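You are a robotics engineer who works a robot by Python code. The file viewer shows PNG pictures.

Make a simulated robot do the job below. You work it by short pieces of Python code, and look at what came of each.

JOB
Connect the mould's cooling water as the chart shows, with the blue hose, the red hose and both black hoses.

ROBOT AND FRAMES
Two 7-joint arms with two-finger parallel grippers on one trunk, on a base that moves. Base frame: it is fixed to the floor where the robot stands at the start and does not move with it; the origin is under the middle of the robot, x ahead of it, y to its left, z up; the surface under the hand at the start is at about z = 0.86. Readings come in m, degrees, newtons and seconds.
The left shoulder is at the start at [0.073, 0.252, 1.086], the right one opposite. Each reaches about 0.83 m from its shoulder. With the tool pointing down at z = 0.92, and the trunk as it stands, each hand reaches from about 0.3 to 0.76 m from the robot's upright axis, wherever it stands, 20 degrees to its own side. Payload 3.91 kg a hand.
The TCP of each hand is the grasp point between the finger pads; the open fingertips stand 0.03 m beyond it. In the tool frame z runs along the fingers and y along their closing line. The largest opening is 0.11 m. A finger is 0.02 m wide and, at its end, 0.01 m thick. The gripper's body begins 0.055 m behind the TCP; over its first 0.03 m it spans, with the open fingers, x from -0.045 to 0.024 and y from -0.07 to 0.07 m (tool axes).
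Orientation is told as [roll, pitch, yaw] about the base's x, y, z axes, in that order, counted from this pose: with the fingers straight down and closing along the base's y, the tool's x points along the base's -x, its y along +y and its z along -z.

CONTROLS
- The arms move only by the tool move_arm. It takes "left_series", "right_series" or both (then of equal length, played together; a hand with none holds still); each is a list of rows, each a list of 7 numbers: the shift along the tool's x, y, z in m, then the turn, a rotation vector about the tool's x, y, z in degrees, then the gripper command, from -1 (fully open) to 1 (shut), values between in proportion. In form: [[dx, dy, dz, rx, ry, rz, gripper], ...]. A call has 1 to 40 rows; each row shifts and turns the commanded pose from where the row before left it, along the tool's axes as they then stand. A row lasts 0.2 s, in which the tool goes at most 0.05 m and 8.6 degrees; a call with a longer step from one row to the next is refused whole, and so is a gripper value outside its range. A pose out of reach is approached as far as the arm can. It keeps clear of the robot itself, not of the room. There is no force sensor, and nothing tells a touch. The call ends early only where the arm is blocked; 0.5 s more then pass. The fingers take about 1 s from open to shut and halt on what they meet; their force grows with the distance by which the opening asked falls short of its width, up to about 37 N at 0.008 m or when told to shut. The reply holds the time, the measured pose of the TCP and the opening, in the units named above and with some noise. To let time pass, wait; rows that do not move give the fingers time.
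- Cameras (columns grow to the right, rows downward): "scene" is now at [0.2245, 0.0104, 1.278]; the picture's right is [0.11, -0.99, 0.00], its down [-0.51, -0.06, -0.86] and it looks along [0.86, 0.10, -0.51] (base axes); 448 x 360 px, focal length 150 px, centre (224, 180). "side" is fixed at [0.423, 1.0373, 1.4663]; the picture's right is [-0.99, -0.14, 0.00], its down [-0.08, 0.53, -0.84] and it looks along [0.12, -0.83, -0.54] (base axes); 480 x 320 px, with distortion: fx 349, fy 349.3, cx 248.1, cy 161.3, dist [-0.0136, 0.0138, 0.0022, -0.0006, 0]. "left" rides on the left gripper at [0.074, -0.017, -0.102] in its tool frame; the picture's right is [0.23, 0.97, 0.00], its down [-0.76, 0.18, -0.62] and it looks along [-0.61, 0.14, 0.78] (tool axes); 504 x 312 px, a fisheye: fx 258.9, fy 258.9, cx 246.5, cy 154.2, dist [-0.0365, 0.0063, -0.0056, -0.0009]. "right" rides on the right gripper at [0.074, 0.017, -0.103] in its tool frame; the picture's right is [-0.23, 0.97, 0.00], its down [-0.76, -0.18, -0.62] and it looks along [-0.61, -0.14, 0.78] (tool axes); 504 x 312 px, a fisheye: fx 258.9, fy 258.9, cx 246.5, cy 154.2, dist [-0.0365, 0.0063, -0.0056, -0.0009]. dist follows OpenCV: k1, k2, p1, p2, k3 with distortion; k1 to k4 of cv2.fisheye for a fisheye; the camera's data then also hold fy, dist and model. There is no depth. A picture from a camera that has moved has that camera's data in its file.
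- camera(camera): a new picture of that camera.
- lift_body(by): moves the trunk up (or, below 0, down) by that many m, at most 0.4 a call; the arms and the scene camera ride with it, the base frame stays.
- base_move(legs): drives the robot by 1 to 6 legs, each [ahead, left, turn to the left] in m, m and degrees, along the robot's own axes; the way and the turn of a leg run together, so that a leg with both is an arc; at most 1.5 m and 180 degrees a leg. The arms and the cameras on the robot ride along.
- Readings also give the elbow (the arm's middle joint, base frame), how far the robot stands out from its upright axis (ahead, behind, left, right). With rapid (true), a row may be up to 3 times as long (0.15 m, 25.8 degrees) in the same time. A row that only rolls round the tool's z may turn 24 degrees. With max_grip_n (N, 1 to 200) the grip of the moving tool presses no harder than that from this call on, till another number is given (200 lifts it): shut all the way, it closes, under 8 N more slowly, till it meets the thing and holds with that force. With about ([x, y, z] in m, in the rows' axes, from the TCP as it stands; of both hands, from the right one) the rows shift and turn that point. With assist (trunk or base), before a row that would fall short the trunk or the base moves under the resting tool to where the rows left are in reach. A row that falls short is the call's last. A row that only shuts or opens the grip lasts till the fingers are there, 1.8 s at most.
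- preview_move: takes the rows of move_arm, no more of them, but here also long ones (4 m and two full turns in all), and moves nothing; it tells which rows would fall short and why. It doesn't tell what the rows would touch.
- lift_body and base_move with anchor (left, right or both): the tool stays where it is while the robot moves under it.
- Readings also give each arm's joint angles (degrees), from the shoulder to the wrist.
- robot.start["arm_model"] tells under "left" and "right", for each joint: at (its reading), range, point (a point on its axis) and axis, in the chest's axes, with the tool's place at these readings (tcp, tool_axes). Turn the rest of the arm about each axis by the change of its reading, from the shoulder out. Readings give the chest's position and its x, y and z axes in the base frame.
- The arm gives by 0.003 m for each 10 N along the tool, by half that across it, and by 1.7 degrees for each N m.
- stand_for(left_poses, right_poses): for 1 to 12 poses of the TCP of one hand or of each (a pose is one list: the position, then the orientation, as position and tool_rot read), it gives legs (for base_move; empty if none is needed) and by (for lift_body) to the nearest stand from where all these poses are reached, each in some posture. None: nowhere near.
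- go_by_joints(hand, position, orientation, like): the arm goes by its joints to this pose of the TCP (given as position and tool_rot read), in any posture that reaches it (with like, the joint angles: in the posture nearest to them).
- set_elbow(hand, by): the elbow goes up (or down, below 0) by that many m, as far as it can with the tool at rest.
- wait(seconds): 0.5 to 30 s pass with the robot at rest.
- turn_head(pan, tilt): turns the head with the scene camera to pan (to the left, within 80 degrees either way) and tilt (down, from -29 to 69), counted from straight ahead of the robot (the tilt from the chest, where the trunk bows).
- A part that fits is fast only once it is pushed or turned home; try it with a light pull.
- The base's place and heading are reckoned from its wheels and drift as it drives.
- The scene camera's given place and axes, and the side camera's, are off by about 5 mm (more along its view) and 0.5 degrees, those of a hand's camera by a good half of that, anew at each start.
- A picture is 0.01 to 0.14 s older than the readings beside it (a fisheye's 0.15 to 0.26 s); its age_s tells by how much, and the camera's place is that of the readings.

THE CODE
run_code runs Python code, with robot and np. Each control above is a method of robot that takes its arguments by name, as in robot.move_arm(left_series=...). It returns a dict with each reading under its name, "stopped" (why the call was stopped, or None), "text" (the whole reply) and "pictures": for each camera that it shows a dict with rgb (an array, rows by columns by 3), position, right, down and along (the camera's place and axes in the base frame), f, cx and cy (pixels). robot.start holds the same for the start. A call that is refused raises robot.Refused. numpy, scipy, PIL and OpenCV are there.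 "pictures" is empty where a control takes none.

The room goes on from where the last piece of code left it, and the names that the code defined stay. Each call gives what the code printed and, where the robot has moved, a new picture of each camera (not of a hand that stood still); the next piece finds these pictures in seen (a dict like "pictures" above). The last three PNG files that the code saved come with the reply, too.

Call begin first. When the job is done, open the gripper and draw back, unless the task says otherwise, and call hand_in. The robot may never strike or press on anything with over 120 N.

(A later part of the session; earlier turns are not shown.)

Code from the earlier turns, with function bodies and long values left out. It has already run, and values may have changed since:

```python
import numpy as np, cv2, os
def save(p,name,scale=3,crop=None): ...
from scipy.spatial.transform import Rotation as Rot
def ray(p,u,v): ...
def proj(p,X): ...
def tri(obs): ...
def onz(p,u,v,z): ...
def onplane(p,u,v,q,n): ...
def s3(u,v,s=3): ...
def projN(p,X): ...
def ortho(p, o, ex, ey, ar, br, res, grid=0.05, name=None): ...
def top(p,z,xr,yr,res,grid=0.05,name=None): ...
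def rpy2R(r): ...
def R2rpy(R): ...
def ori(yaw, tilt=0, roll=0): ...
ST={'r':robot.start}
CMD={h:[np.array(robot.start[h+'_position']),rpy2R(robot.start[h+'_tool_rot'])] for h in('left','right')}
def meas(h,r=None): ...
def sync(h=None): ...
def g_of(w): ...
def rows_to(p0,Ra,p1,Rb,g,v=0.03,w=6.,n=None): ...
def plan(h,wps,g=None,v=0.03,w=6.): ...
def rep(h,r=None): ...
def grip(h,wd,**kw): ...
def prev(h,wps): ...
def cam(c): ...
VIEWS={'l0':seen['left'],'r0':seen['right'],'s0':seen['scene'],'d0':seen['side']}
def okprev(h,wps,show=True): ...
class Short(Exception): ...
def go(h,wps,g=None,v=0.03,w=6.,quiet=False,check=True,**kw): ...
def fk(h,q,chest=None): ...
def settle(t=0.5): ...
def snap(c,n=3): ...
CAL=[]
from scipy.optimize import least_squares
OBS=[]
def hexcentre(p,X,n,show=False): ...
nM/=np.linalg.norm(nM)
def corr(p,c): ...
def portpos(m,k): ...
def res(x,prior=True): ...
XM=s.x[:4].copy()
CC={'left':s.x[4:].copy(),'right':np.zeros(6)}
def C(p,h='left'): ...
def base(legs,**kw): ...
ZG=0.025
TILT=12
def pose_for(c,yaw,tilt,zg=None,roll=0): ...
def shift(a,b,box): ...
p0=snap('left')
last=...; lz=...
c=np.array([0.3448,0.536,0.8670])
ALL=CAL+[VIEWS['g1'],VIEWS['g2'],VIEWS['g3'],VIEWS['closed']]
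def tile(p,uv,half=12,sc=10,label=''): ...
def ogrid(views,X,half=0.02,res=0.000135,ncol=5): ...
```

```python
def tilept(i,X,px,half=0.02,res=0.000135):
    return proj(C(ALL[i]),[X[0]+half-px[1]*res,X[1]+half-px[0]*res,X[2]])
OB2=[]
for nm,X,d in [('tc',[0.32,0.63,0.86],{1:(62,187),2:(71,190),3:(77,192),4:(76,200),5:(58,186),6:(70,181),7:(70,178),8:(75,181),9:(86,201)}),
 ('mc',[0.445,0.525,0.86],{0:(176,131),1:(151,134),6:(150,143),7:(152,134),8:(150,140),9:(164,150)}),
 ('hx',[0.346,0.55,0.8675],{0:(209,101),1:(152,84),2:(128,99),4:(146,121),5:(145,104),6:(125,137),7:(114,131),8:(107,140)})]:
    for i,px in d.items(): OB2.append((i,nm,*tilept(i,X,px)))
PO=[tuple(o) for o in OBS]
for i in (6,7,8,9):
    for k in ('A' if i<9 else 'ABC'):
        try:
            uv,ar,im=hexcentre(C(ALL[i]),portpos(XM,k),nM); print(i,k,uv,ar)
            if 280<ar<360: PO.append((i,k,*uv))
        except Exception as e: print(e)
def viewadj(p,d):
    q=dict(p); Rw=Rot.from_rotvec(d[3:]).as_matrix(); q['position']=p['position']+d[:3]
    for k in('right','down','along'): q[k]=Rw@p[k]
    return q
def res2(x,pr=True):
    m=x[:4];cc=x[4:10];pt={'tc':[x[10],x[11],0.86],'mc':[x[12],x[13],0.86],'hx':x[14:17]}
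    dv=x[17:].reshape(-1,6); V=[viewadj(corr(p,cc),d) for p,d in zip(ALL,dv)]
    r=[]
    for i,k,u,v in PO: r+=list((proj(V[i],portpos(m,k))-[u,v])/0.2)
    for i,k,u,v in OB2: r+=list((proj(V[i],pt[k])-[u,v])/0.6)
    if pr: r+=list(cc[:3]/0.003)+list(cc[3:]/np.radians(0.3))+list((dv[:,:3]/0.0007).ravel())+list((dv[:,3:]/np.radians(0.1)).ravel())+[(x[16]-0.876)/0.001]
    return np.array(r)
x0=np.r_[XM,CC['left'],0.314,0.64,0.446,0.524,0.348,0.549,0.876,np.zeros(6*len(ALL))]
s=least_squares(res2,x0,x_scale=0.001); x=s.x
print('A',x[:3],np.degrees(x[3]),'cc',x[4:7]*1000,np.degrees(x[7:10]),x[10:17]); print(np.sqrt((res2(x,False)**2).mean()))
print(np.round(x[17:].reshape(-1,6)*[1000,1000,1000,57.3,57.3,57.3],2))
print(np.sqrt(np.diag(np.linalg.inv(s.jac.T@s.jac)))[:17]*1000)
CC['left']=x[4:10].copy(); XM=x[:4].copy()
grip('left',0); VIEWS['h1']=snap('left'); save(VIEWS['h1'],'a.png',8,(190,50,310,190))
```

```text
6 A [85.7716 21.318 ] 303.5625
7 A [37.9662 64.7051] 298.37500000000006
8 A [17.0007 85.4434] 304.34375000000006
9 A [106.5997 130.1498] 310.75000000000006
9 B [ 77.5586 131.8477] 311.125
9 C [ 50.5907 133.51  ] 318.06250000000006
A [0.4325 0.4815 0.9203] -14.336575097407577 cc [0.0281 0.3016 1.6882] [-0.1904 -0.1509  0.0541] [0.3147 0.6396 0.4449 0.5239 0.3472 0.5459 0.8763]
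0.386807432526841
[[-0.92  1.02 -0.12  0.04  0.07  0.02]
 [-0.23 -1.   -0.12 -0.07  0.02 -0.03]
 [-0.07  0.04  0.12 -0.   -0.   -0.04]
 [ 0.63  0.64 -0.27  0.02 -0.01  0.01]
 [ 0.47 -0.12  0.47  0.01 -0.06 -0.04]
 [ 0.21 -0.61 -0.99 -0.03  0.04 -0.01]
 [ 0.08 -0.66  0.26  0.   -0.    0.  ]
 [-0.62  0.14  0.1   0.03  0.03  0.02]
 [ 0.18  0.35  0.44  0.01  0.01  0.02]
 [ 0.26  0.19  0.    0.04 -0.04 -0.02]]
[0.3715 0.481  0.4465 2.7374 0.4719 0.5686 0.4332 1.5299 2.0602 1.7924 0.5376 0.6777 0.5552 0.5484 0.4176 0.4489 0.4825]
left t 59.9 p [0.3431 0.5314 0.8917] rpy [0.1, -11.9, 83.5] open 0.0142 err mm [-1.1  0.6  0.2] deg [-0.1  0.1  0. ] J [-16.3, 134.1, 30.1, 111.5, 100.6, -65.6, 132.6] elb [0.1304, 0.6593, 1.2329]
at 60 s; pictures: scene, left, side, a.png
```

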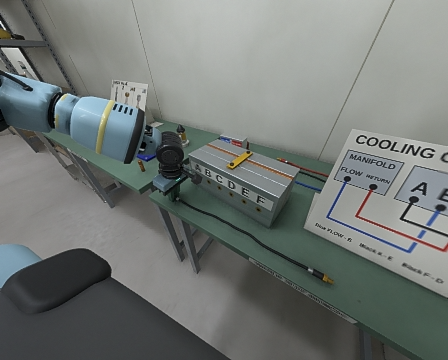

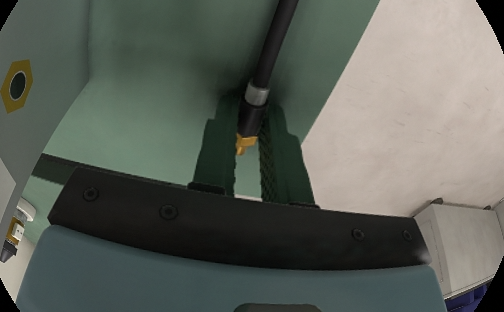

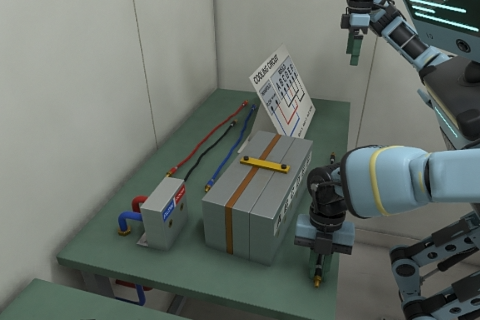

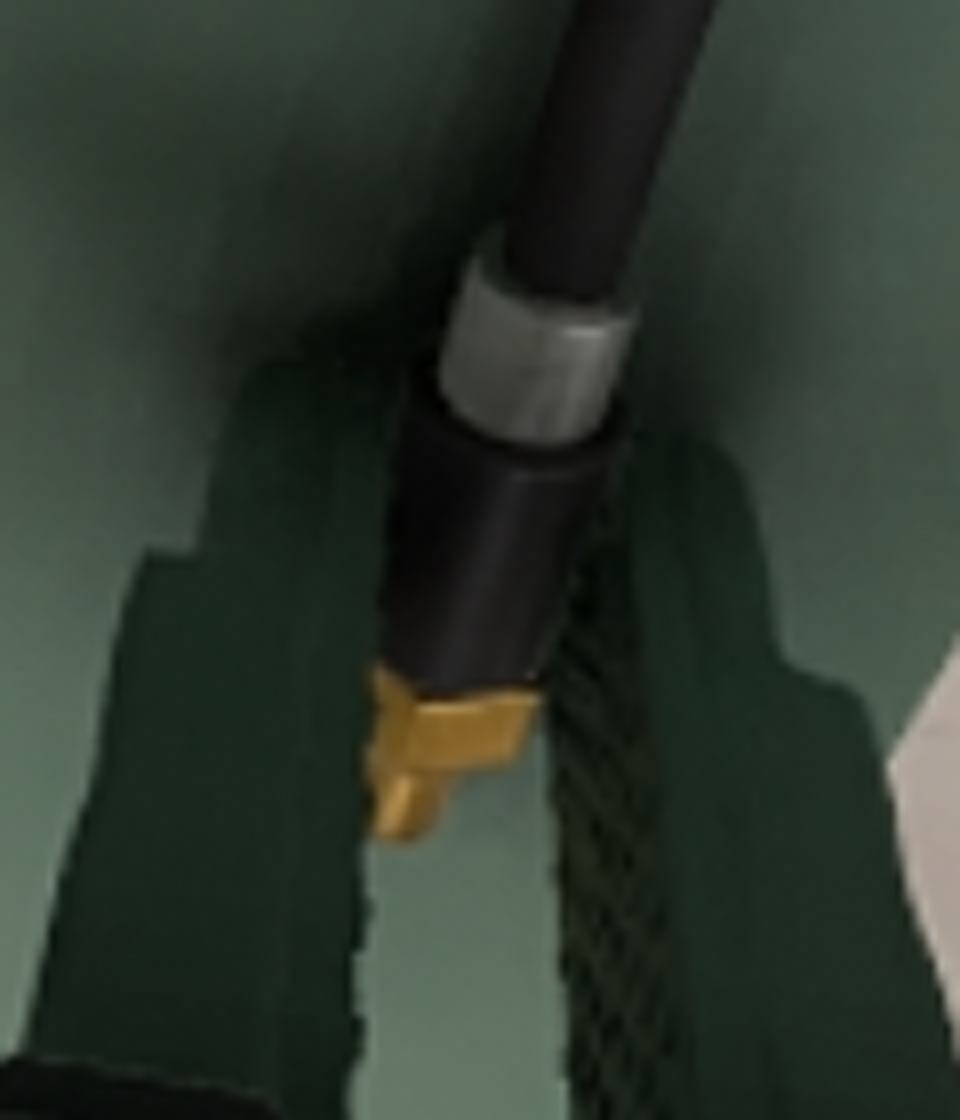

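```python
def camtool(views,h='left'):
    ps=[];Rs=[]
    for p in views:
        q=corr(p,CC[h]); pm,Rm=p['meas']; ps.append(Rm.T@(q['position']-pm)); Rs.append(Rm.T@np.array([q['right'],q['down'],q['along']]).T)
    return np.mean(ps,0),Rot.from_matrix(Rs).mean().as_matrix(),np.std(ps,0)
CT={'left':camtool(ALL+[VIEWS['h1']])}; print(CT)
def toolcam(p,h='left'):
    q=dict(p); q['position']=CT[h][0]; q['right'],q['down'],q['along']=CT[h][1].T; return q
def raysN(p,U,V):
    xd=(U-p['cx'])/p['f']; yd=(V-p['cy'])/p['fy']; td=np.maximum(np.hypot(xd,yd),1e-9); t=td.copy(); k=p['dist']
    for i in range(6): t-=(t*(1+k[0]*t**2+k[1]*t**4+k[2]*t**6+k[3]*t**8)-td)/(1+3*k[0]*t**2+5*k[1]*t**4+7*k[2]*t**6+9*k[3]*t**8)
    s=np.sin(t)/td
    return (xd*s)[...,None]*p['right']+(yd*s)[...,None]*p['down']+np.cos(t)[...,None]*p['along']
DIM=dict(f0=-0.021,s0=-0.011,h0=0.011,h1=0.019,n1=0.031,n2=0.033,rf=0.0058,rs=0.0075,rh=0.0075,rn=0.004,rt=0.003,rho=0.004)
def hit_cyl(o,d,r,a,b):
    A=d[...,1]**2+d[...,2]**2; B=o[1]*d[...,1]+o[2]*d[...,2]; Cc=o[1]**2+o[2]**2-r*r
    disc=B*B-A*Cc; sq=np.sqrt(np.maximum(disc,0)); t0=(-B-sq)/A; t1=(-B+sq)/A
    ta=(a-o[0])/d[...,0]; tb=(b-o[0])/d[...,0]
    lo=np.maximum(t0,np.minimum(ta,tb)); hi=np.minimum(t1,np.maximum(ta,tb))
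    return np.where((disc>0)&(lo<hi),lo,9.)
def hit_slabs(o,d,sl):
    lo=np.full(d.shape[:-1],-9.);hi=-lo
    for n,a,b in sl:
        dn=d@n; dn=np.where(np.abs(dn)<1e-9,1e-9,dn); ta=(a-o@n)/dn; tb=(b-o@n)/dn
        lo=np.maximum(lo,np.minimum(ta,tb)); hi=np.minimum(hi,np.maximum(ta,tb))
    return np.where(lo<hi,lo,9.)
def plugR(yaw,pitch,roll): return Rot.from_euler('xyz',[roll,-pitch,yaw],degrees=True).as_matrix()
def render(o,d,c,Rp,dim,fing=None):
    oo=Rp.T@(o-c); dd=d@Rp; D_=dim
    hexs=[(np.array([1.,0,0]),D_['h0'],D_['h1'])]+[(np.array([0,np.cos(a),np.sin(a)]),-D_['rh'],D_['rh']) for a in np.radians([0,60,120])]
    tn=hit_cyl(oo,dd,D_['rn'],D_['h1'],D_['n1'])
    for f in (1/3,2/3,1): tn=np.minimum(tn,hit_cyl(oo,dd,D_['rn']+(D_['rt']-D_['rn'])*f,D_['h1'],D_['n1']+(D_['n2']-D_['n1'])*f))
    T=[np.full(tn.shape,8.),tn,hit_slabs(oo,dd,hexs),hit_cyl(oo,dd,D_['rs'],D_['s0'],D_['h0']),hit_cyl(oo,dd,D_['rf'],D_['f0'],D_['s0']),hit_cyl(oo,dd,D_['rho'],D_['f0']-0.015,D_['f0'])]
    if fing:
        E=np.eye(3)
        T.append(np.minimum(*[hit_slabs(o,d,[(E[0],-0.01,0.01),(E[1]*sg,fing/2,fing/2+0.012),(E[2],-0.05,0.03)]) for sg in(1,-1)]))
    return np.argmin(T,0)
def roi_of(p,c,Rp,m=14):
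    uv=np.array([proj(p,c+Rp[:,0]*s) for s in(-0.026,0.036)]); 
    return int(max(0,uv[:,0].min()-m-4)),int(max(0,uv[:,1].min()-m)),int(min(504,uv[:,0].max()+m+4)),int(min(312,uv[:,1].max()+m))
def roirays(p,roi,ss):
    U,V=np.meshgrid(roi[0]+(np.arange((roi[2]-roi[0])*ss)+.5)/ss-.5,roi[1]+(np.arange((roi[3]-roi[1])*ss)+.5)/ss-.5)
    return raysN(p,U,V)
def overlay(p,c,Rp,dim=None,fing=None,sc=8,roi=None,gain=1.5):
    roi=roi or roi_of(p,c,Rp); lab=render(p['position'],roirays(p,roi,sc),c,Rp,dim or DIM,fing)
    im=cv2.resize(np.ascontiguousarray(p['rgb'][roi[1]:roi[3],roi[0]:roi[2]]),None,fx=sc,fy=sc,interpolation=cv2.INTER_CUBIC)
    im=(255*(im/255.)**(1/gain)).astype(np.uint8)
    e=np.zeros(lab.shape,bool); e[1:]|=lab[1:]!=lab[:-1]; e[:,1:]|=lab[:,1:]!=lab[:,:-1]
    im[e]=(0,255,255); return im
def hcat(ims):
    H=max(i.shape[0] for i in ims); return np.hstack([np.pad(i,((0,H-i.shape[0]),(0,4),(0,0))) for i in ims])
c0=np.array([0.3447,0.5348,0.8677]); Rp=plugR(83.5,0,15)
ims=[overlay(C(ALL[i]),c0,Rp,sc=6) for i in (0,1,5)]
save(hcat(ims),'a.png',1)
ims=[overlay(C(ALL[i]),c0,Rp,sc=8) for i in (6,7,8)]
save(hcat(ims),'b.png',1)
```

```text
{'left': (array([ 0.0724, -0.0159, -0.1012]), array([[ 0.2251, -0.76  , -0.6097],
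       [ 0.9743,  0.1767,  0.1395],
       [ 0.0017, -0.6255,  0.7802]]), array([0.0016, 0.0009, 0.0011]))}
at 60 s; pictures: a.png, b.png
```

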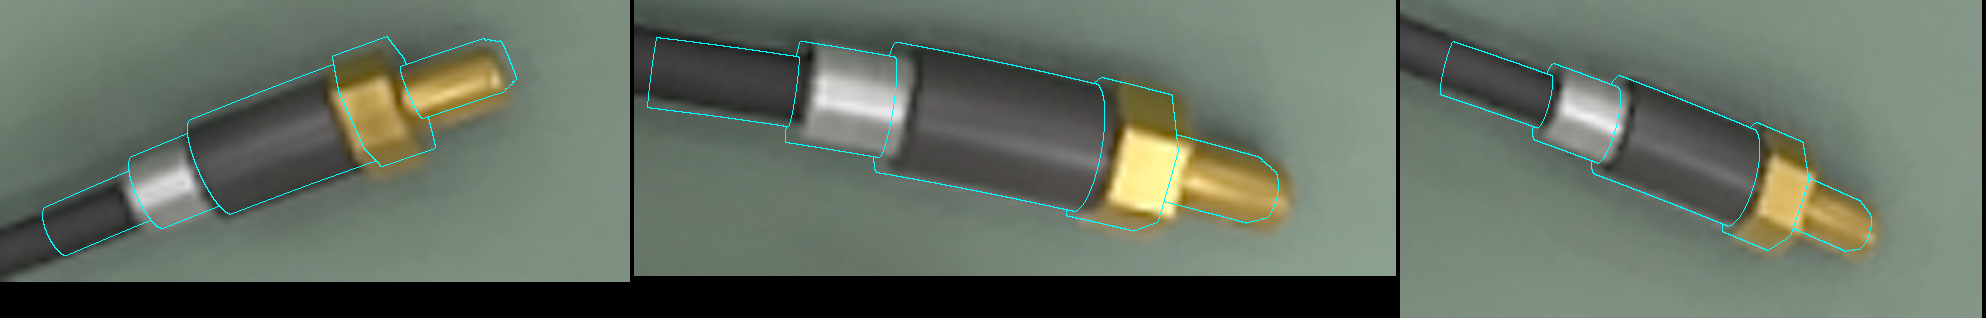

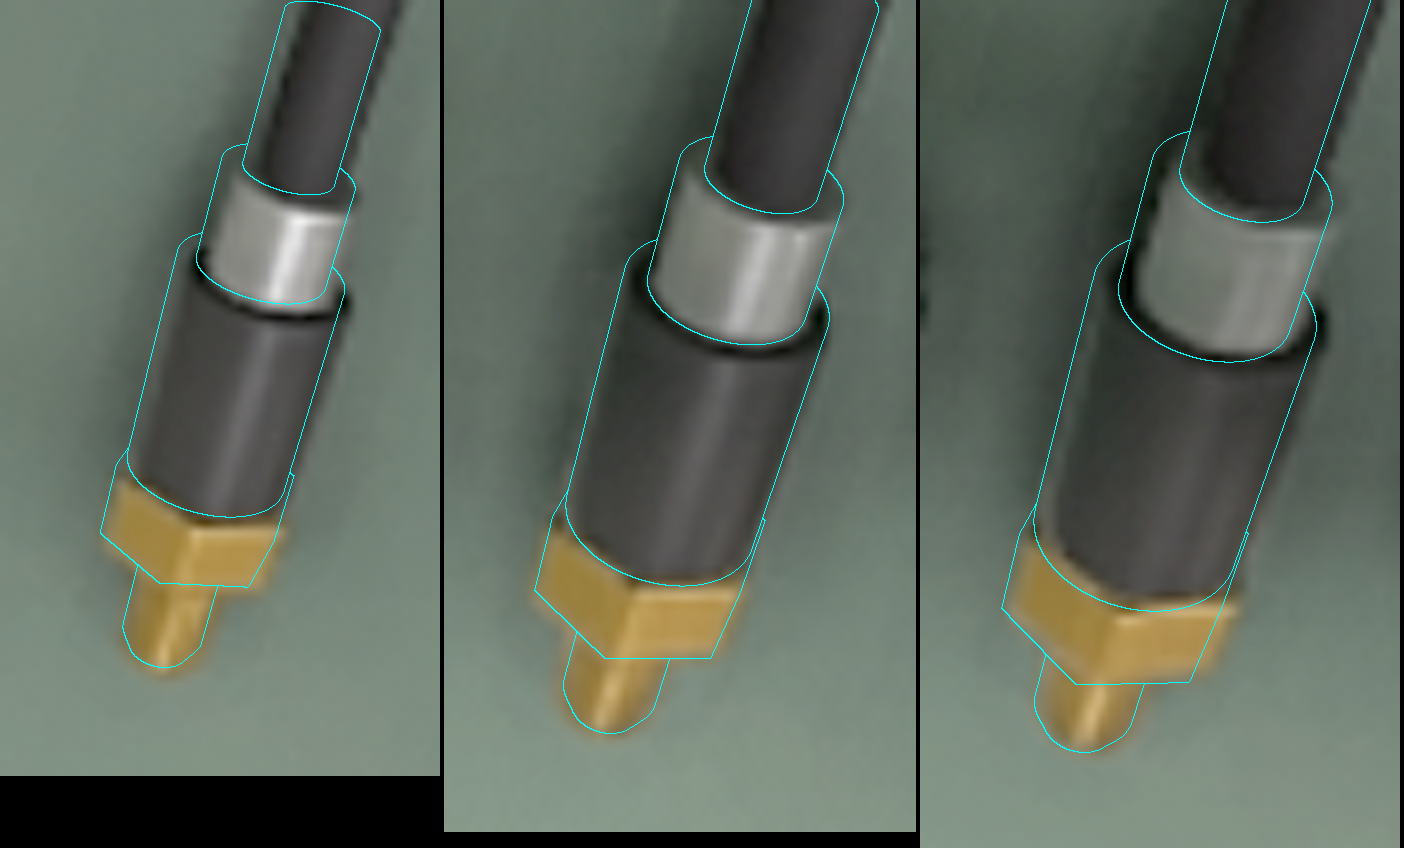

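```python
def render2(o,d,c,Rp,dim,fing=None):
    oo=Rp.T@(o-c); dd=d@Rp; D_=dim
    hexs=[(np.array([1.,0,0]),D_['h0'],D_['h1'])]+[(np.array([0,np.cos(a),np.sin(a)]),-D_['rh'],D_['rh']) for a in np.radians([0,60,120])]
    tn=hit_cyl(oo,dd,D_['rn'],D_['h1'],D_['n1'])
    for f in (.5,1): tn=np.minimum(tn,hit_cyl(oo,dd,D_['rn']+(D_['rt']-D_['rn'])*f,D_['h1'],D_['n1']+(D_['n2']-D_['n1'])*f))
    T=[np.full(tn.shape,8.),tn,hit_slabs(oo,dd,hexs),hit_cyl(oo,dd,D_['rs'],D_['s0'],D_['h0']),hit_cyl(oo,dd,D_['rf'],D_['f0'],D_['s0']),hit_cyl(oo,dd,D_['rho'],D_['f0']-0.03,D_['f0'])]
    if fing:
        E=np.eye(3)
        T.append(np.minimum(*[hit_slabs(o,d,[(E[0],-0.01,0.01),(E[1]*sg,fing/2,fing/2+0.012),(E[2],-0.05,0.03)]) for sg in(1,-1)]))
    T=np.array(T); lab=np.argmin(T,0); t=T.min(0); s=oo[0]+t*dd[...,0]
    lab[(lab==2)&(np.abs(s-D_['h0'])<1e-6)]=7; lab[(lab==3)&(np.abs(s-D_['s0'])<1e-6)]=8; lab[(lab==4)&(np.abs(s-D_['f0'])<1e-6)]=9
    return lab
class Fit:
    def __init__(s,p,c,Rp,fing=None,ss=3):
        s.p=p;s.fing=fing;s.ss=ss; s.roi=roi_of(p,c,Rp,8); s.d=roirays(p,s.roi,ss); r=s.roi
        s.I=np.sqrt(p['rgb'][r[1]:r[3],r[0]:r[2]].astype(float)); H,W=s.I.shape[:2]; s.H,s.W=H,W
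        U,V=np.meshgrid(np.arange(W)+r[0],np.arange(H)+r[1])
        a=proj(p,c-Rp[:,0]*0.02);b=proj(p,c+Rp[:,0]*0.03); e=(b-a)/np.linalg.norm(b-a)
        al=((U-a[0])*e[0]+(V-a[1])*e[1]); ac=((U-a[0])*e[1]-(V-a[1])*e[0])
        s.m=(np.abs(ac)<19)&(al>-12)&(al<np.linalg.norm(b-a)+12)
        s.ac=ac[s.m]/10; s.al=al[s.m]/50; s.Y=s.I[s.m]
    def res(s,c,Rp,dim,blur=0.7):
        lab=render2(s.p['position'],s.d,c,Rp,dim,s.fing); F=[]
        for k in range(10):
            m=lab==k
            if k==6 and not s.fing: continue
            m=cv2.resize(m.astype(np.float32),(s.W,s.H),interpolation=cv2.INTER_AREA); m=cv2.GaussianBlur(m,(0,0),blur)[s.m]
            F.append(m)
            if k in(0,6): F+=[m*s.ac,m*s.al,m*s.al**2]
            elif k in(2,3,4,5): F+=[m*s.ac*0.5]
        F=np.array(F).T; w=np.linalg.solve(F.T@F+np.eye(F.shape[1])*0.05,F.T@s.Y)
        e=s.Y-F@w; mu=e.mean(1,keepdims=True)
        return np.c_[mu,(e-mu)*2].ravel()
def gn(f,x0,h,it=10):
    x=np.array(x0,float); r=f(x); lam=0.01
    for i in range(it):
        J=np.array([(f(x+h*e)-f(x-h*e))/2 for e in np.eye(len(x))]).T
        A=J.T@J; g=J.T@r; best=None
        for k in (1,2,0.4):
            xn=x-k*h*np.linalg.solve(A+lam*np.diag(np.diag(A))*0.01+1e-9*np.eye(len(x)),g); rn=f(xn)
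            if rn@rn<r@r and (best is None or rn@rn<best[1]@best[1]): best=(xn,rn)
        if best is None: break
        x,r=best
    return x,r@r
# calibrate dimensions on the three table views from behind and two from the side
import time; t0=time.time()
dv=x[17:].reshape(-1,6); idx=(1,5,6,7,8)
FV=[Fit(viewadj(C(ALL[i]),dv[i]),c0,Rp) for i in idx]
keys=['f0','s0','h1','n2','rf','rs','rh','rn']
def fcal(z):
    dim=dict(DIM); dim.update(dict(zip(keys,z[4:12]))); dim['n1']=dim['n2']-0.002
    R_=plugR(z[2],0,z[3]); return np.concatenate([f.res(np.array([z[0]+z[12+2*j],z[1]+z[13+2*j],0.8677]),R_,dim) for j,f in enumerate(FV)]+[z[12:]/0.0003])
z0=np.r_[0.345,0.5352,83.5,15,[DIM[k] for k in keys],np.zeros(10)]
z,cst=gn(fcal,z0,np.r_[0.0002,0.0002,0.4,3,[0.0002]*8,[0.0002]*10],5)
print(z[:4],dict(zip(keys,np.round(z[4:12],4))),z[12:],cst,time.time()-t0)
```

```text
[ 0.3441  0.5349 82.8829 10.3194] {'f0': np.float64(-0.021), 's0': np.float64(-0.0106), 'h1': np.float64(0.0191), 'n2': np.float64(0.0334), 'rf': np.float64(0.0052), 'rs': np.float64(0.0075), 'rh': np.float64(0.0075), 'rn': np.float64(0.0041)} [ 0.0003  0.0001  0.0002 -0.0002 -0.0001  0.0001 -0.0002  0.0001 -0.0002 -0.0001] 12592.554267595677 13.07848334312439
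at 60 s; pictures: none, as the robot has not moved
```

```python
DIM.update(s0=-0.0108,rf=0.0053,n2=0.0332,n1=0.0312)
def inhand(p,tilt,x0=None,h='left',name=None,zsig=0.001,z0=None,rolls=(0,20,40)):
    q=toolcam(p,h); Lr=ori(0,tilt).T; base_=np.array([0,0,ZG]); fing=0.0145
    def un(x): return base_+Lr@x[:3], Lr@plugR(*x[3:6])
    x=np.zeros(6) if x0 is None else np.array(x0,float)
    z0=x[2] if z0 is None else z0
    F=Fit(q,*un(x),fing)
    f=lambda x,b=0.7:np.r_[F.res(*un(x),DIM,b),(x[2]-z0)/zsig*6,x[1]/0.002*6]
    if x0 is None:
        cand=[np.array([a,0,z0,0,0,r]) for a in np.arange(-0.005,0.0051,0.001) for r in rolls]
        x=min(cand,key=lambda x:(f(x)**2).sum())
    x,cst=gn(f,x,np.array([0.0002,0.0002,0.0003,0.4,0.5,3]),10)
    c,Rp=un(x)
    print('inhand mm',np.round(x[:3]*1000,2),'yaw,pitch,roll',np.round(x[3:],1),'cost',round(cst),'tip px',proj(q,c+Rp[:,0]*DIM['n2']))
    im=overlay(q,c,Rp,fing=fing)
    if name: save(im,name,1)
    return dict(x=x,c=c,R=Rp,im=im)
H1=inhand(VIEWS['h1'],TILT)
go('left',[(CMD['left'][0]+[0,0,0.053],None)],v=0.015)
VIEWS['h2']=snap('left'); H2=inhand(VIEWS['h2'],TILT,H1['x'])
save(hcat([H1['im'],H2['im']]),'a.png',1)
```

```text
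inhand mm [-3.69  2.    0.26] yaw,pitch,roll [1.3 0.1 9.6] cost 3260 tip px [239.6988 150.6985]
left t 61.6 p [0.3437 0.531  0.9444] rpy [0.1, -11.9, 83.5] open 0.0142 err mm [-0.5  0.2 -0.1] deg [-0.1  0.1  0. ] J [-10.0, 133.6, 31.7, 111.0, 105.8, -71.5, 129.0] elb [0.1101, 0.6598, 1.2523]  
inhand mm [-3.62  1.78  0.36] yaw,pitch,roll [0.4 0.3 6.2] cost 6098 tip px [238.4948 150.8432]
at 62 s; pictures: scene, left, side, a.png
```

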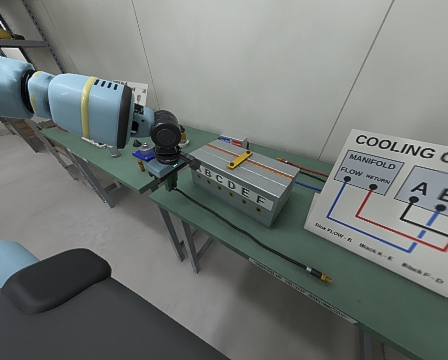

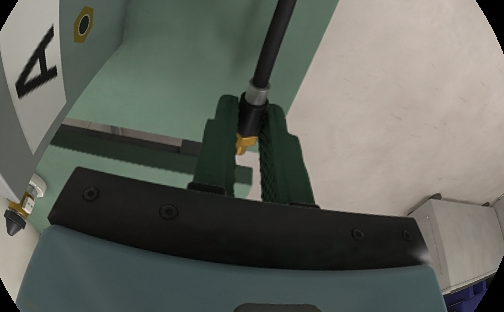

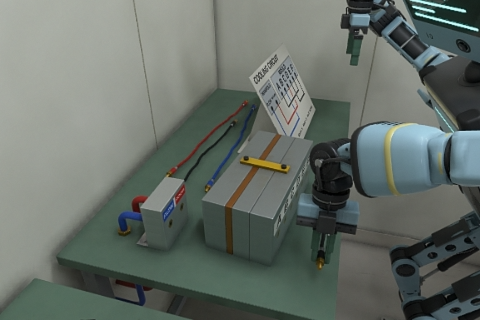

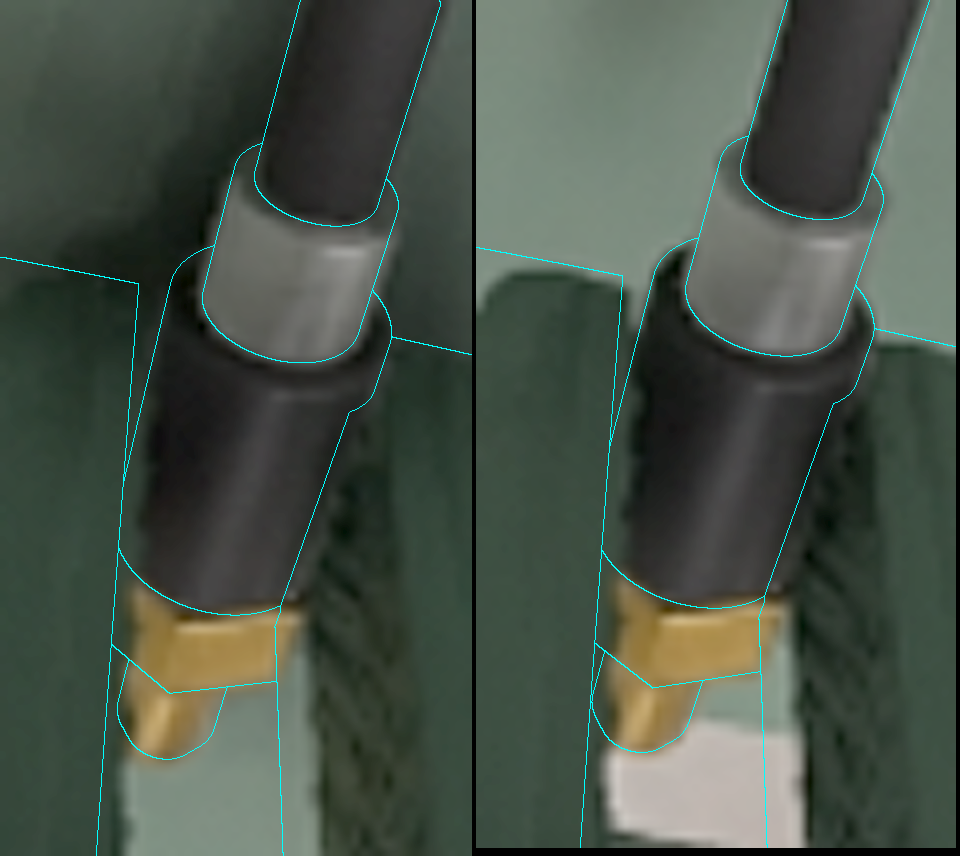

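```python
CT['left']=(np.array([0.0735,-0.0177,-0.1015]),CT['left'][1],0)
def toolpose(p,h='left'):
    q=C(p,h); B=np.array([q['right'],q['down'],q['along']]).T; R=B@CT[h][1].T; return q['position']-R@CT[h][0],R
H1=inhand(VIEWS['h1'],TILT,[-0.004,0,0,0,0,8]); pt,Rt=toolpose(VIEWS['h1']); print('plug world',pt+Rt@H1['c'],'tool by cam',pt,R2rpy(Rt),'cmd',VIEWS['h1']['cmd'][0])
H2=inhand(VIEWS['h2'],TILT,H1['x'])
YM=np.degrees(XM[3]); nM=np.array([np.cos(XM[3]),np.sin(XM[3]),0]); 
PA=portpos(XM,'A')
cpre=PA-nM*(0.033+0.035)
wps=[pose_for([0.36,0.53,0.925],50,TILT),pose_for([0.365,0.51,0.925],15,TILT),pose_for(cpre,YM,TILT)]
go('left',wps,v=0.015,w=5)
VIEWS['h3']=snap('left'); H3=inhand(VIEWS['h3'],TILT,H2['x'])
save(hcat([H1['im'],H2['im'],H3['im']]),'a.png',1); save(VIEWS['h3'],'b.png',3)
```

```text
inhand mm [-4.53 -0.03  0.21] yaw,pitch,roll [0.3 0.8 6.3] cost 2322 tip px [238.2803 151.1155]
plug world [0.3423 0.5352 0.8666] tool by cam [0.3422 0.5346 0.8909] [  0.1326 -11.9794  83.5043] cmd [0.3442 0.5308 0.8915]
inhand mm [-4.13  0.08 -0.19] yaw,pitch,roll [0.2 0.9 7.2] cost 3034 tip px [238.3245 151.057 ]
left t 66.6 p [0.3607 0.5021 0.9452] rpy [0.1, -12.2, -14.2] open 0.0142 err mm [-0.9  2.5  0.4] deg [ 0.  -0.2  0.2] J [-13.0, 123.6, 39.6, 114.4, 101.5, -62.1, 32.8] elb [0.0883, 0.6985, 1.2136]  
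inhand mm [-4.3  -0.07  0.08] yaw,pitch,roll [0.9 0.2 5.4] cost 1758 tip px [238.7898 150.7981]
at 67 s; pictures: scene, left, side, a.png, b.png
```

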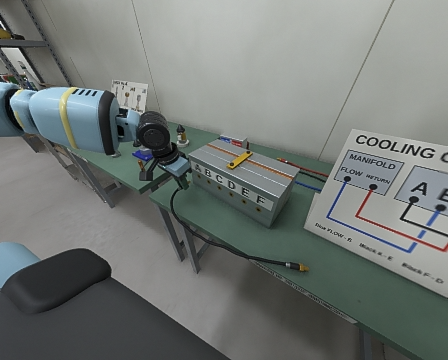

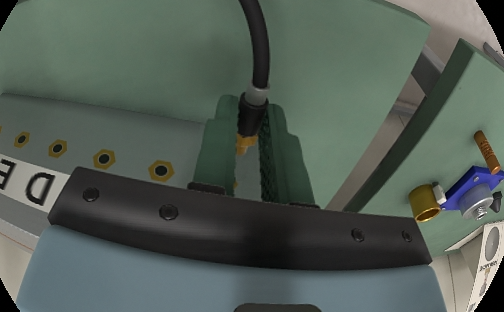

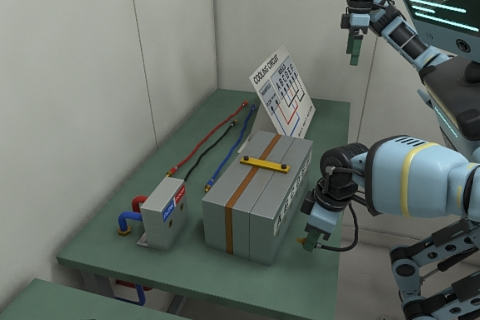

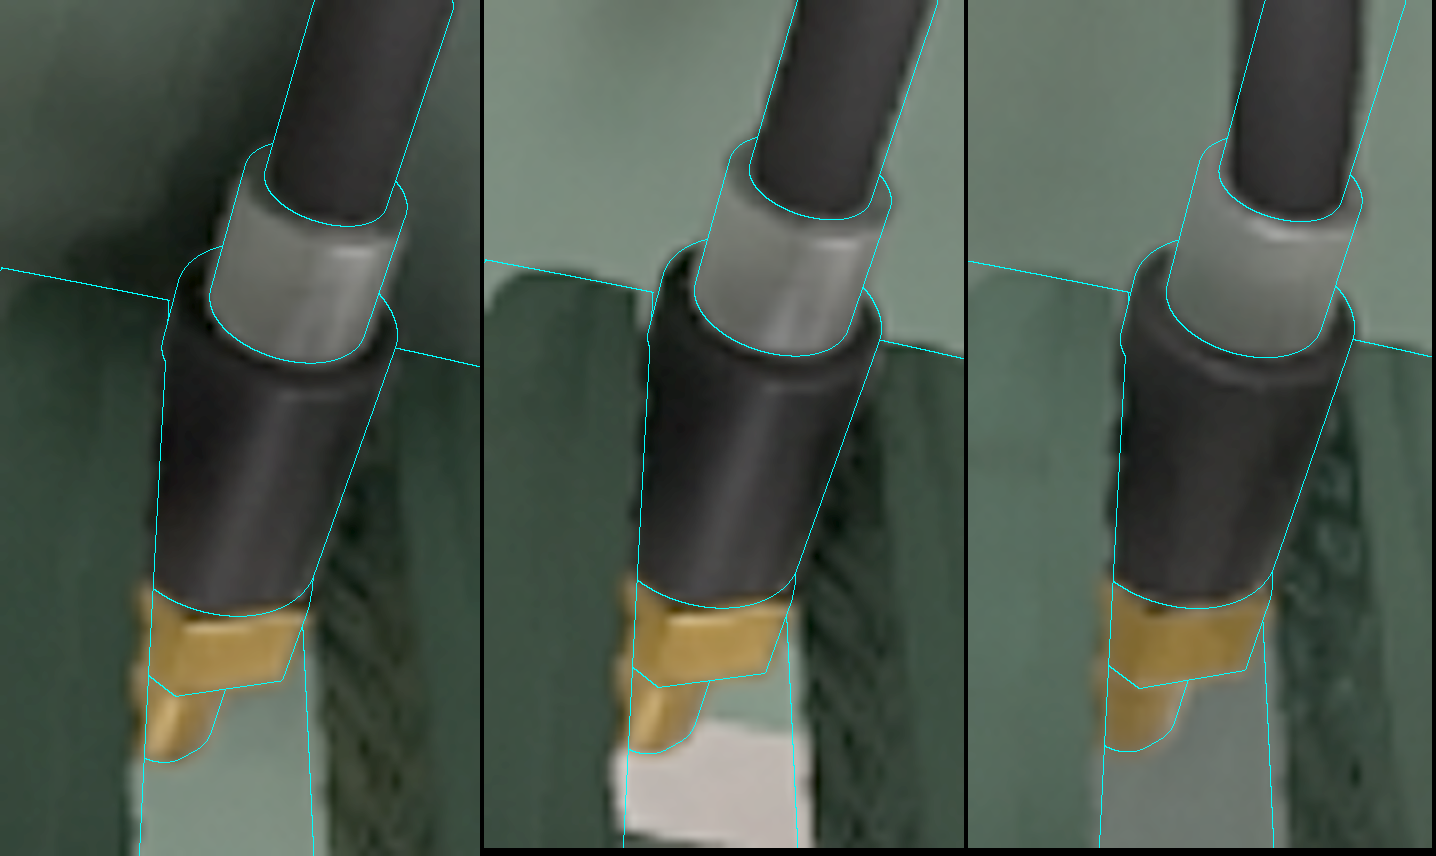

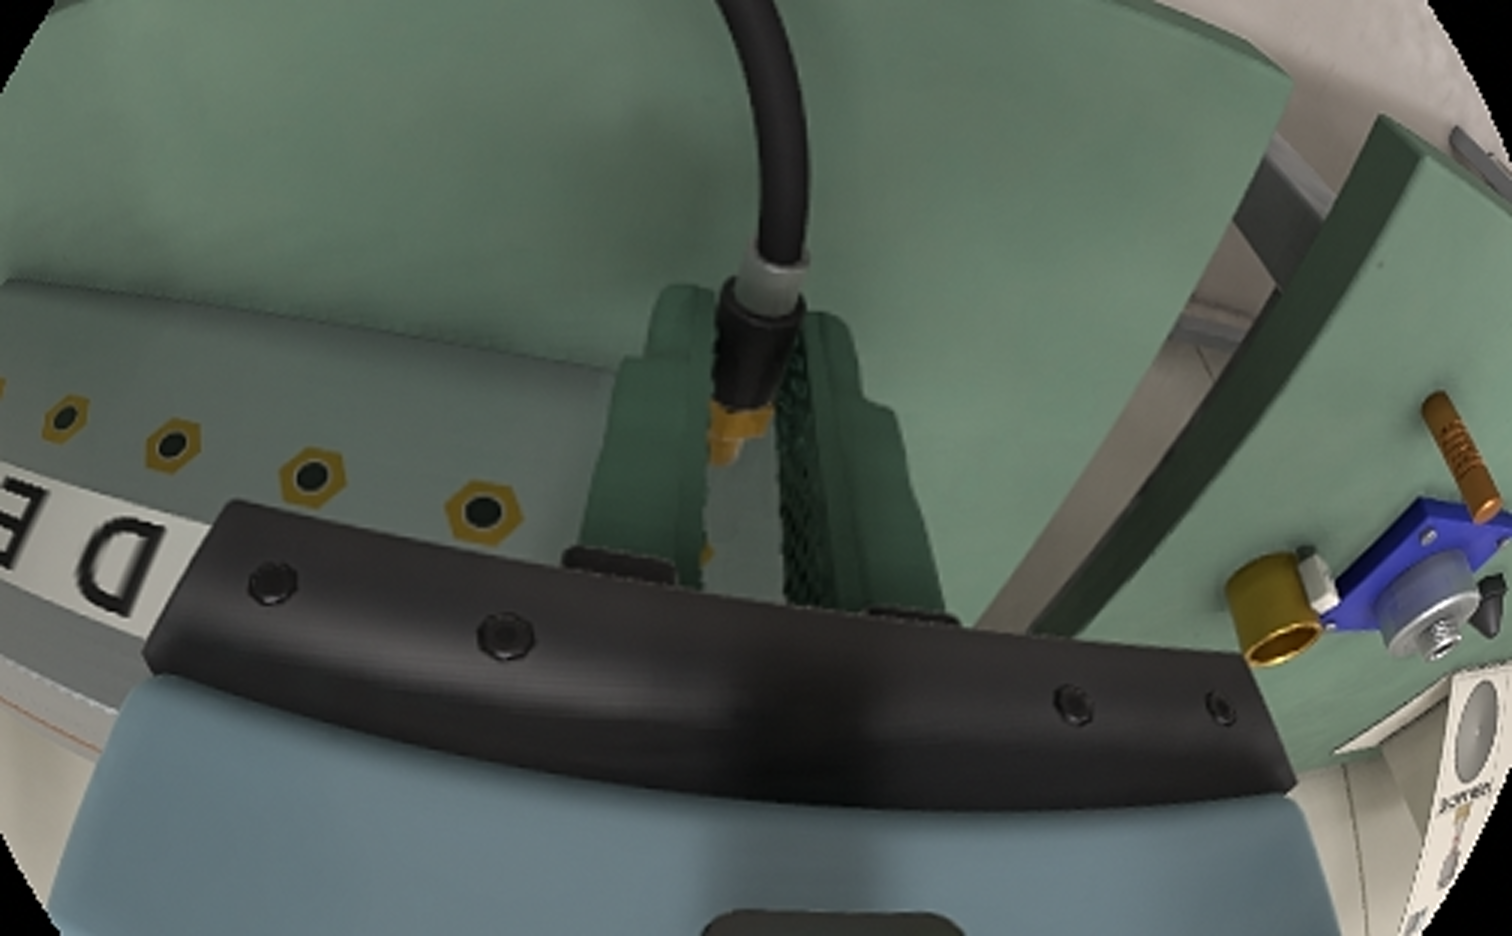

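```python
def frameM(th): # columns: into the face, to the left, up
    return np.array([[np.cos(th),np.sin(th),0],[-np.sin(th),np.cos(th),0],[0,0,1.]]).T
def locate(p,ports,th,h='left',name=None,it=2):
    # ports: list of world points seen free; returns camera view shifted so that they fit
    q=C(p,h); n=frameM(th)[:,0]; d=np.zeros(6)
    for k in range(it):
        v=viewadj(q,d); ob=[]; tiles=[]
        for X in ports:
            uv,ar,im=hexcentre(v,X,n); tiles.append(im); ob.append((X,uv,ar))
        good=[o for o in ob if 270<o[2]<350]
        if len(good)<len(ob) and k==it-1: print('  dropped',[round(o[2]) for o in ob])
        f=lambda d:np.r_[np.concatenate([(proj(viewadj(q,d),X)-uv)/0.15 for X,uv,ar in good]),d[:3]/0.002,d[3:]/np.radians(0.12)]
        s=least_squares(f,d,x_scale=0.001); d=s.x
    print('  loc shift mm',np.round(d[:3]*1000,2),'deg',np.round(np.degrees(d[3:]),2),'res px',np.round(s.fun[:2*len(good)]*0.15,2),'areas',[round(o[2]) for o in ob])
    if name: save(np.hstack(tiles),name,1.5)
    return viewadj(q,d)
def tipinfo(v,H,port,th,h='left'):
    B=np.array([v['right'],v['down'],v['along']]).T; R=B@CT[h][1].T; pt=v['position']-R@CT[h][0]
    c=pt+R@H['c']; ax=R@H['R'][:,0]; F=frameM(th)
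    e=F.T@(c+ax*DIM['n2']-port); a=F.T@ax
    yaw,pit=np.degrees(np.arctan2(a[1],a[0])),np.degrees(np.arcsin(a[2]))
    print('  tip in/left/up mm',np.round(e*1000,2),'yaw %.1f pitch %.1f'%(yaw,pit))
    return e,yaw,pit
def nudge(d,th,h='left',**kw):
    return go(h,[(CMD[h][0]+frameM(th)@np.array(d,float),None)],check=False,**kw)
TH=XM[3]; MP={k:portpos(XM,k) for k in 'ABCDEF'}
v=locate(VIEWS['h3'],[MP[k] for k in 'BCDE'],TH); e,_,_=tipinfo(v,H3,MP['A'],TH)
nudge(np.array([-0.006,0,0])-e,TH,v=0.01)
p=snap('left'); VIEWS['h4']=p; v=locate(p,[MP[k] for k in 'BCD'],TH,name='b.png'); e,_,_=tipinfo(v,H3,MP['A'],TH)
def portov(v,H,port,th,name,h='left',sc=10):
    B=np.array([v['right'],v['down'],v['along']]).T; R=B@CT[h][1].T; pt=v['position']-R@CT[h][0]
    roi=(205,75,285,185); im=overlay(toolcam(v,h),H['c'],H['R'],fing=0.0145,roi=roi,sc=sc); F=frameM(th)
    raw=cv2.resize(np.ascontiguousarray(v['rgb'][roi[1]:roi[3],roi[0]:roi[2]]),None,fx=sc,fy=sc,interpolation=cv2.INTER_CUBIC); raw=(255*(raw/255.)**(1/1.5)).astype(np.uint8)
    for r,N in((0.005,36),(0.011,6)):
        pts=np.array([(proj(v,port+r*(np.cos(a)*F[:,1]+np.sin(a)*F[:,2]))-roi[:2]+.5)*sc for a in np.arange(N)*2*np.pi/N]).astype(np.int32)
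        cv2.polylines(im,[pts],True,(255,0,255),1)
    save(hcat([im,raw]),name,1)
portov(v,H3,MP['A'],TH,'a.png')
```

```text
loc shift mm [-0.37 -0.31  0.45] deg [ 0.02 -0.01 -0.03] res px [-0.01  0.    0.01  0.02 -0.   -0.01 -0.01 -0.02] areas [304, 303, 311, 321]
  tip in/left/up mm [-40.38   3.58   0.55] yaw 1.2 pitch 0.4
left t 68.2 p [0.3927 0.4875 0.944 ] rpy [0.1, -12.1, -14.1] open 0.0142 err mm [-1.4 -0.1 -0.2] deg [ 0.1 -0.1  0.3] J [-18.4, 128.6, 43.1, 107.6, 103.6, -61.1, 31.3] elb [0.1194, 0.6781, 1.2166]  
  loc shift mm [-0.3   0.31  0.15] deg [-0.01  0.   -0.  ] res px [-0.01  0.01  0.03 -0.02 -0.03  0.02] areas [306, 305, 309]
  tip in/left/up mm [-6.7  -0.29 -0.45] yaw 1.1 pitch 0.4
at 69 s; pictures: scene, left, side, b.png, a.png
```

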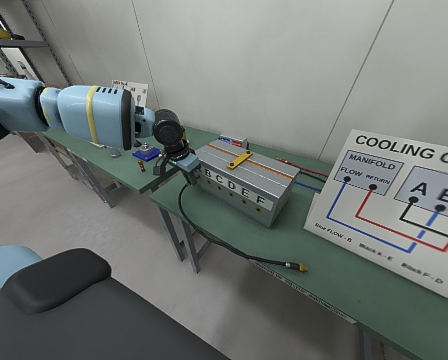

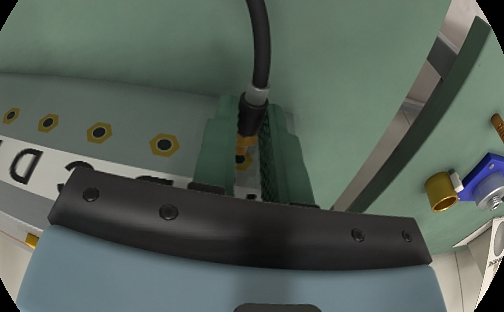

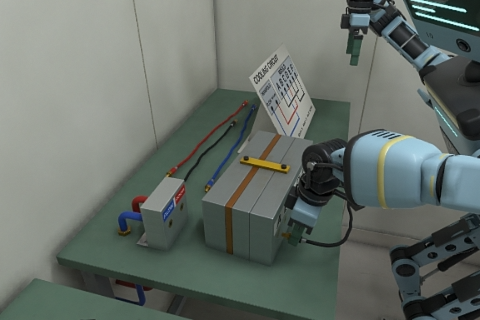

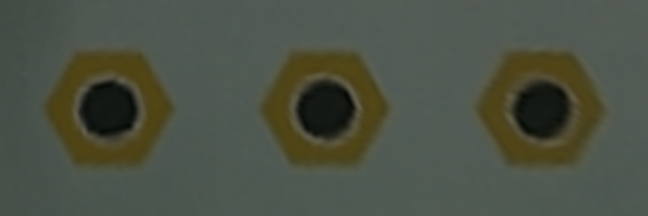

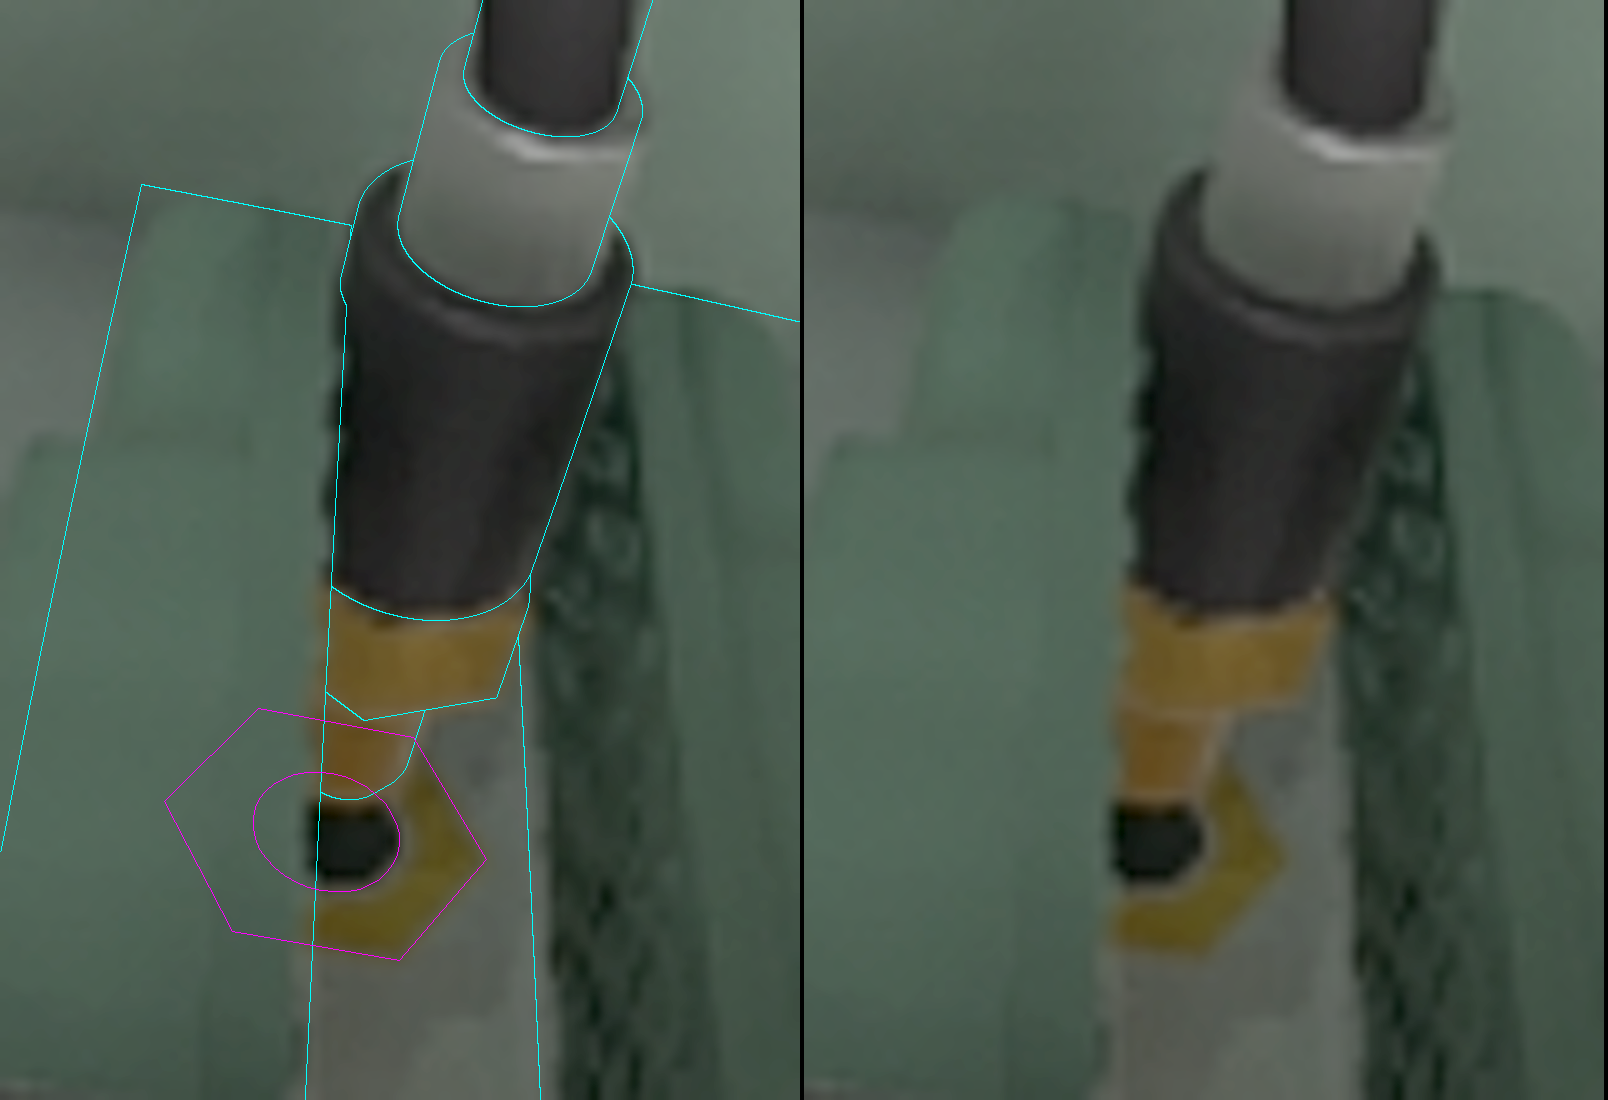

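```python
import io,contextlib
def quiet(f,*a,**k):
    with contextlib.redirect_stdout(io.StringIO()): return f(*a,**k)
def align(H,e,yaw,pit,target,th,h='left',v=0.01):
    p,R=CMD[h]; F=frameM(th); tip=p+R@(H['c']+H['R'][:,0]*DIM['n2'])
    dR=Rot.from_rotvec(np.radians(-yaw)*F[:,2]+np.radians(pit)*F[:,1]).as_matrix()
    R2=dR@R; tip2=tip+F@(np.array(target)-e); p2=tip2-R2@(H['c']+H['R'][:,0]*DIM['n2'])
    go(h,[(p2,R2)],check=False,quiet=True,v=v,w=3)
FERR=(243,84,272,112)
def push(H,port,refs,th,steps,h='left',maxlag=0.004,ref=None,e0=None):
    p=snap(h,2); v=quiet(locate,p,refs,th,h); e,y,pi=quiet(tipinfo,v,H,port,th,h)
    ref=ref or p; want=e[0] if e0 is None else e0
    print('start',np.round(e*1000,2),round(y,1),round(pi,1))
    for d in steps:
        nudge([d,0,0],th,h,quiet=True,v=0.002); want+=d
        p=snap(h,2); v=quiet(locate,p,refs,th,h); e,y,pi=quiet(tipinfo,v,H,port,th,h)
        sh,mx=shift(ref,p,FERR); er=frameM(th).T@(meas(h)[0]-CMD[h][0])
        print('want %.1f'%(want*1000),'seen',np.round(e*1000,2),'yaw %.1f pit %.1f'%(y,pi),'slip px',np.round(sh,2),'read err',np.round(er*1000,1),'open',ST['r'][h+'_opening'])
        if abs(want-e[0])>maxlag or np.abs(sh).max()>3: break
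    return p,v,want
align(H3,e,0.8,0.3,[-0.003,0,0],TH)
p,v,want=push(H3,MP['A'],[MP[k] for k in 'BCD'],TH,[0.002]*9,maxlag=0.003,ref=VIEWS['h4'])
portov(v,H3,MP['A'],TH,'a.png')
```

```text
start [-2.84 -0.02  0.14] 0.2 -0.0
want -0.8 seen [-0.74  0.42  1.09] yaw 0.2 pit -0.1 slip px [-0.05 -0.05] read err [-1.   1.9  0.6] open 0.0142
want 1.2 seen [ 1.28 -0.51 -0.02] yaw 0.2 pit -0.0 slip px [-0.   -0.06] read err [-0.9  0.5 -0.2] open 0.0142
want 3.2 seen [ 2.62  0.23 -0.16] yaw 0.3 pit -0.2 slip px [ 0.05 -0.07] read err [-1.9  0.1 -0.6] open 0.0142
want 5.2 seen [ 4.48  0.5  -0.85] yaw 0.3 pit -0.4 slip px [ 0.05 -0.08] read err [-2.2  1.4 -1.2] open 0.0142
want 7.2 seen [ 5.74  0.48 -0.87] yaw 0.3 pit -0.3 slip px [ 0.04 -0.07] read err [-3.6  1.8 -0.7] open 0.0142
want 9.2 seen [ 8.67  0.47 -1.05] yaw 0.3 pit -0.3 slip px [ 0.07 -0.06] read err [-1.8  1.9 -1.2] open 0.0142
want 11.2 seen [ 9.02  0.55 -0.81] yaw 0.4 pit -0.7 slip px [ 0.06 -0.06] read err [-3.3  0.3 -0.4] open 0.0142
want 13.2 seen [ 9.83  0.54 -0.84] yaw 0.4 pit -0.9 slip px [ 0.06 -0.06] read err [-3.6  1.4 -1.2] open 0.0142
at 78 s; pictures: scene, left, side, a.png
```

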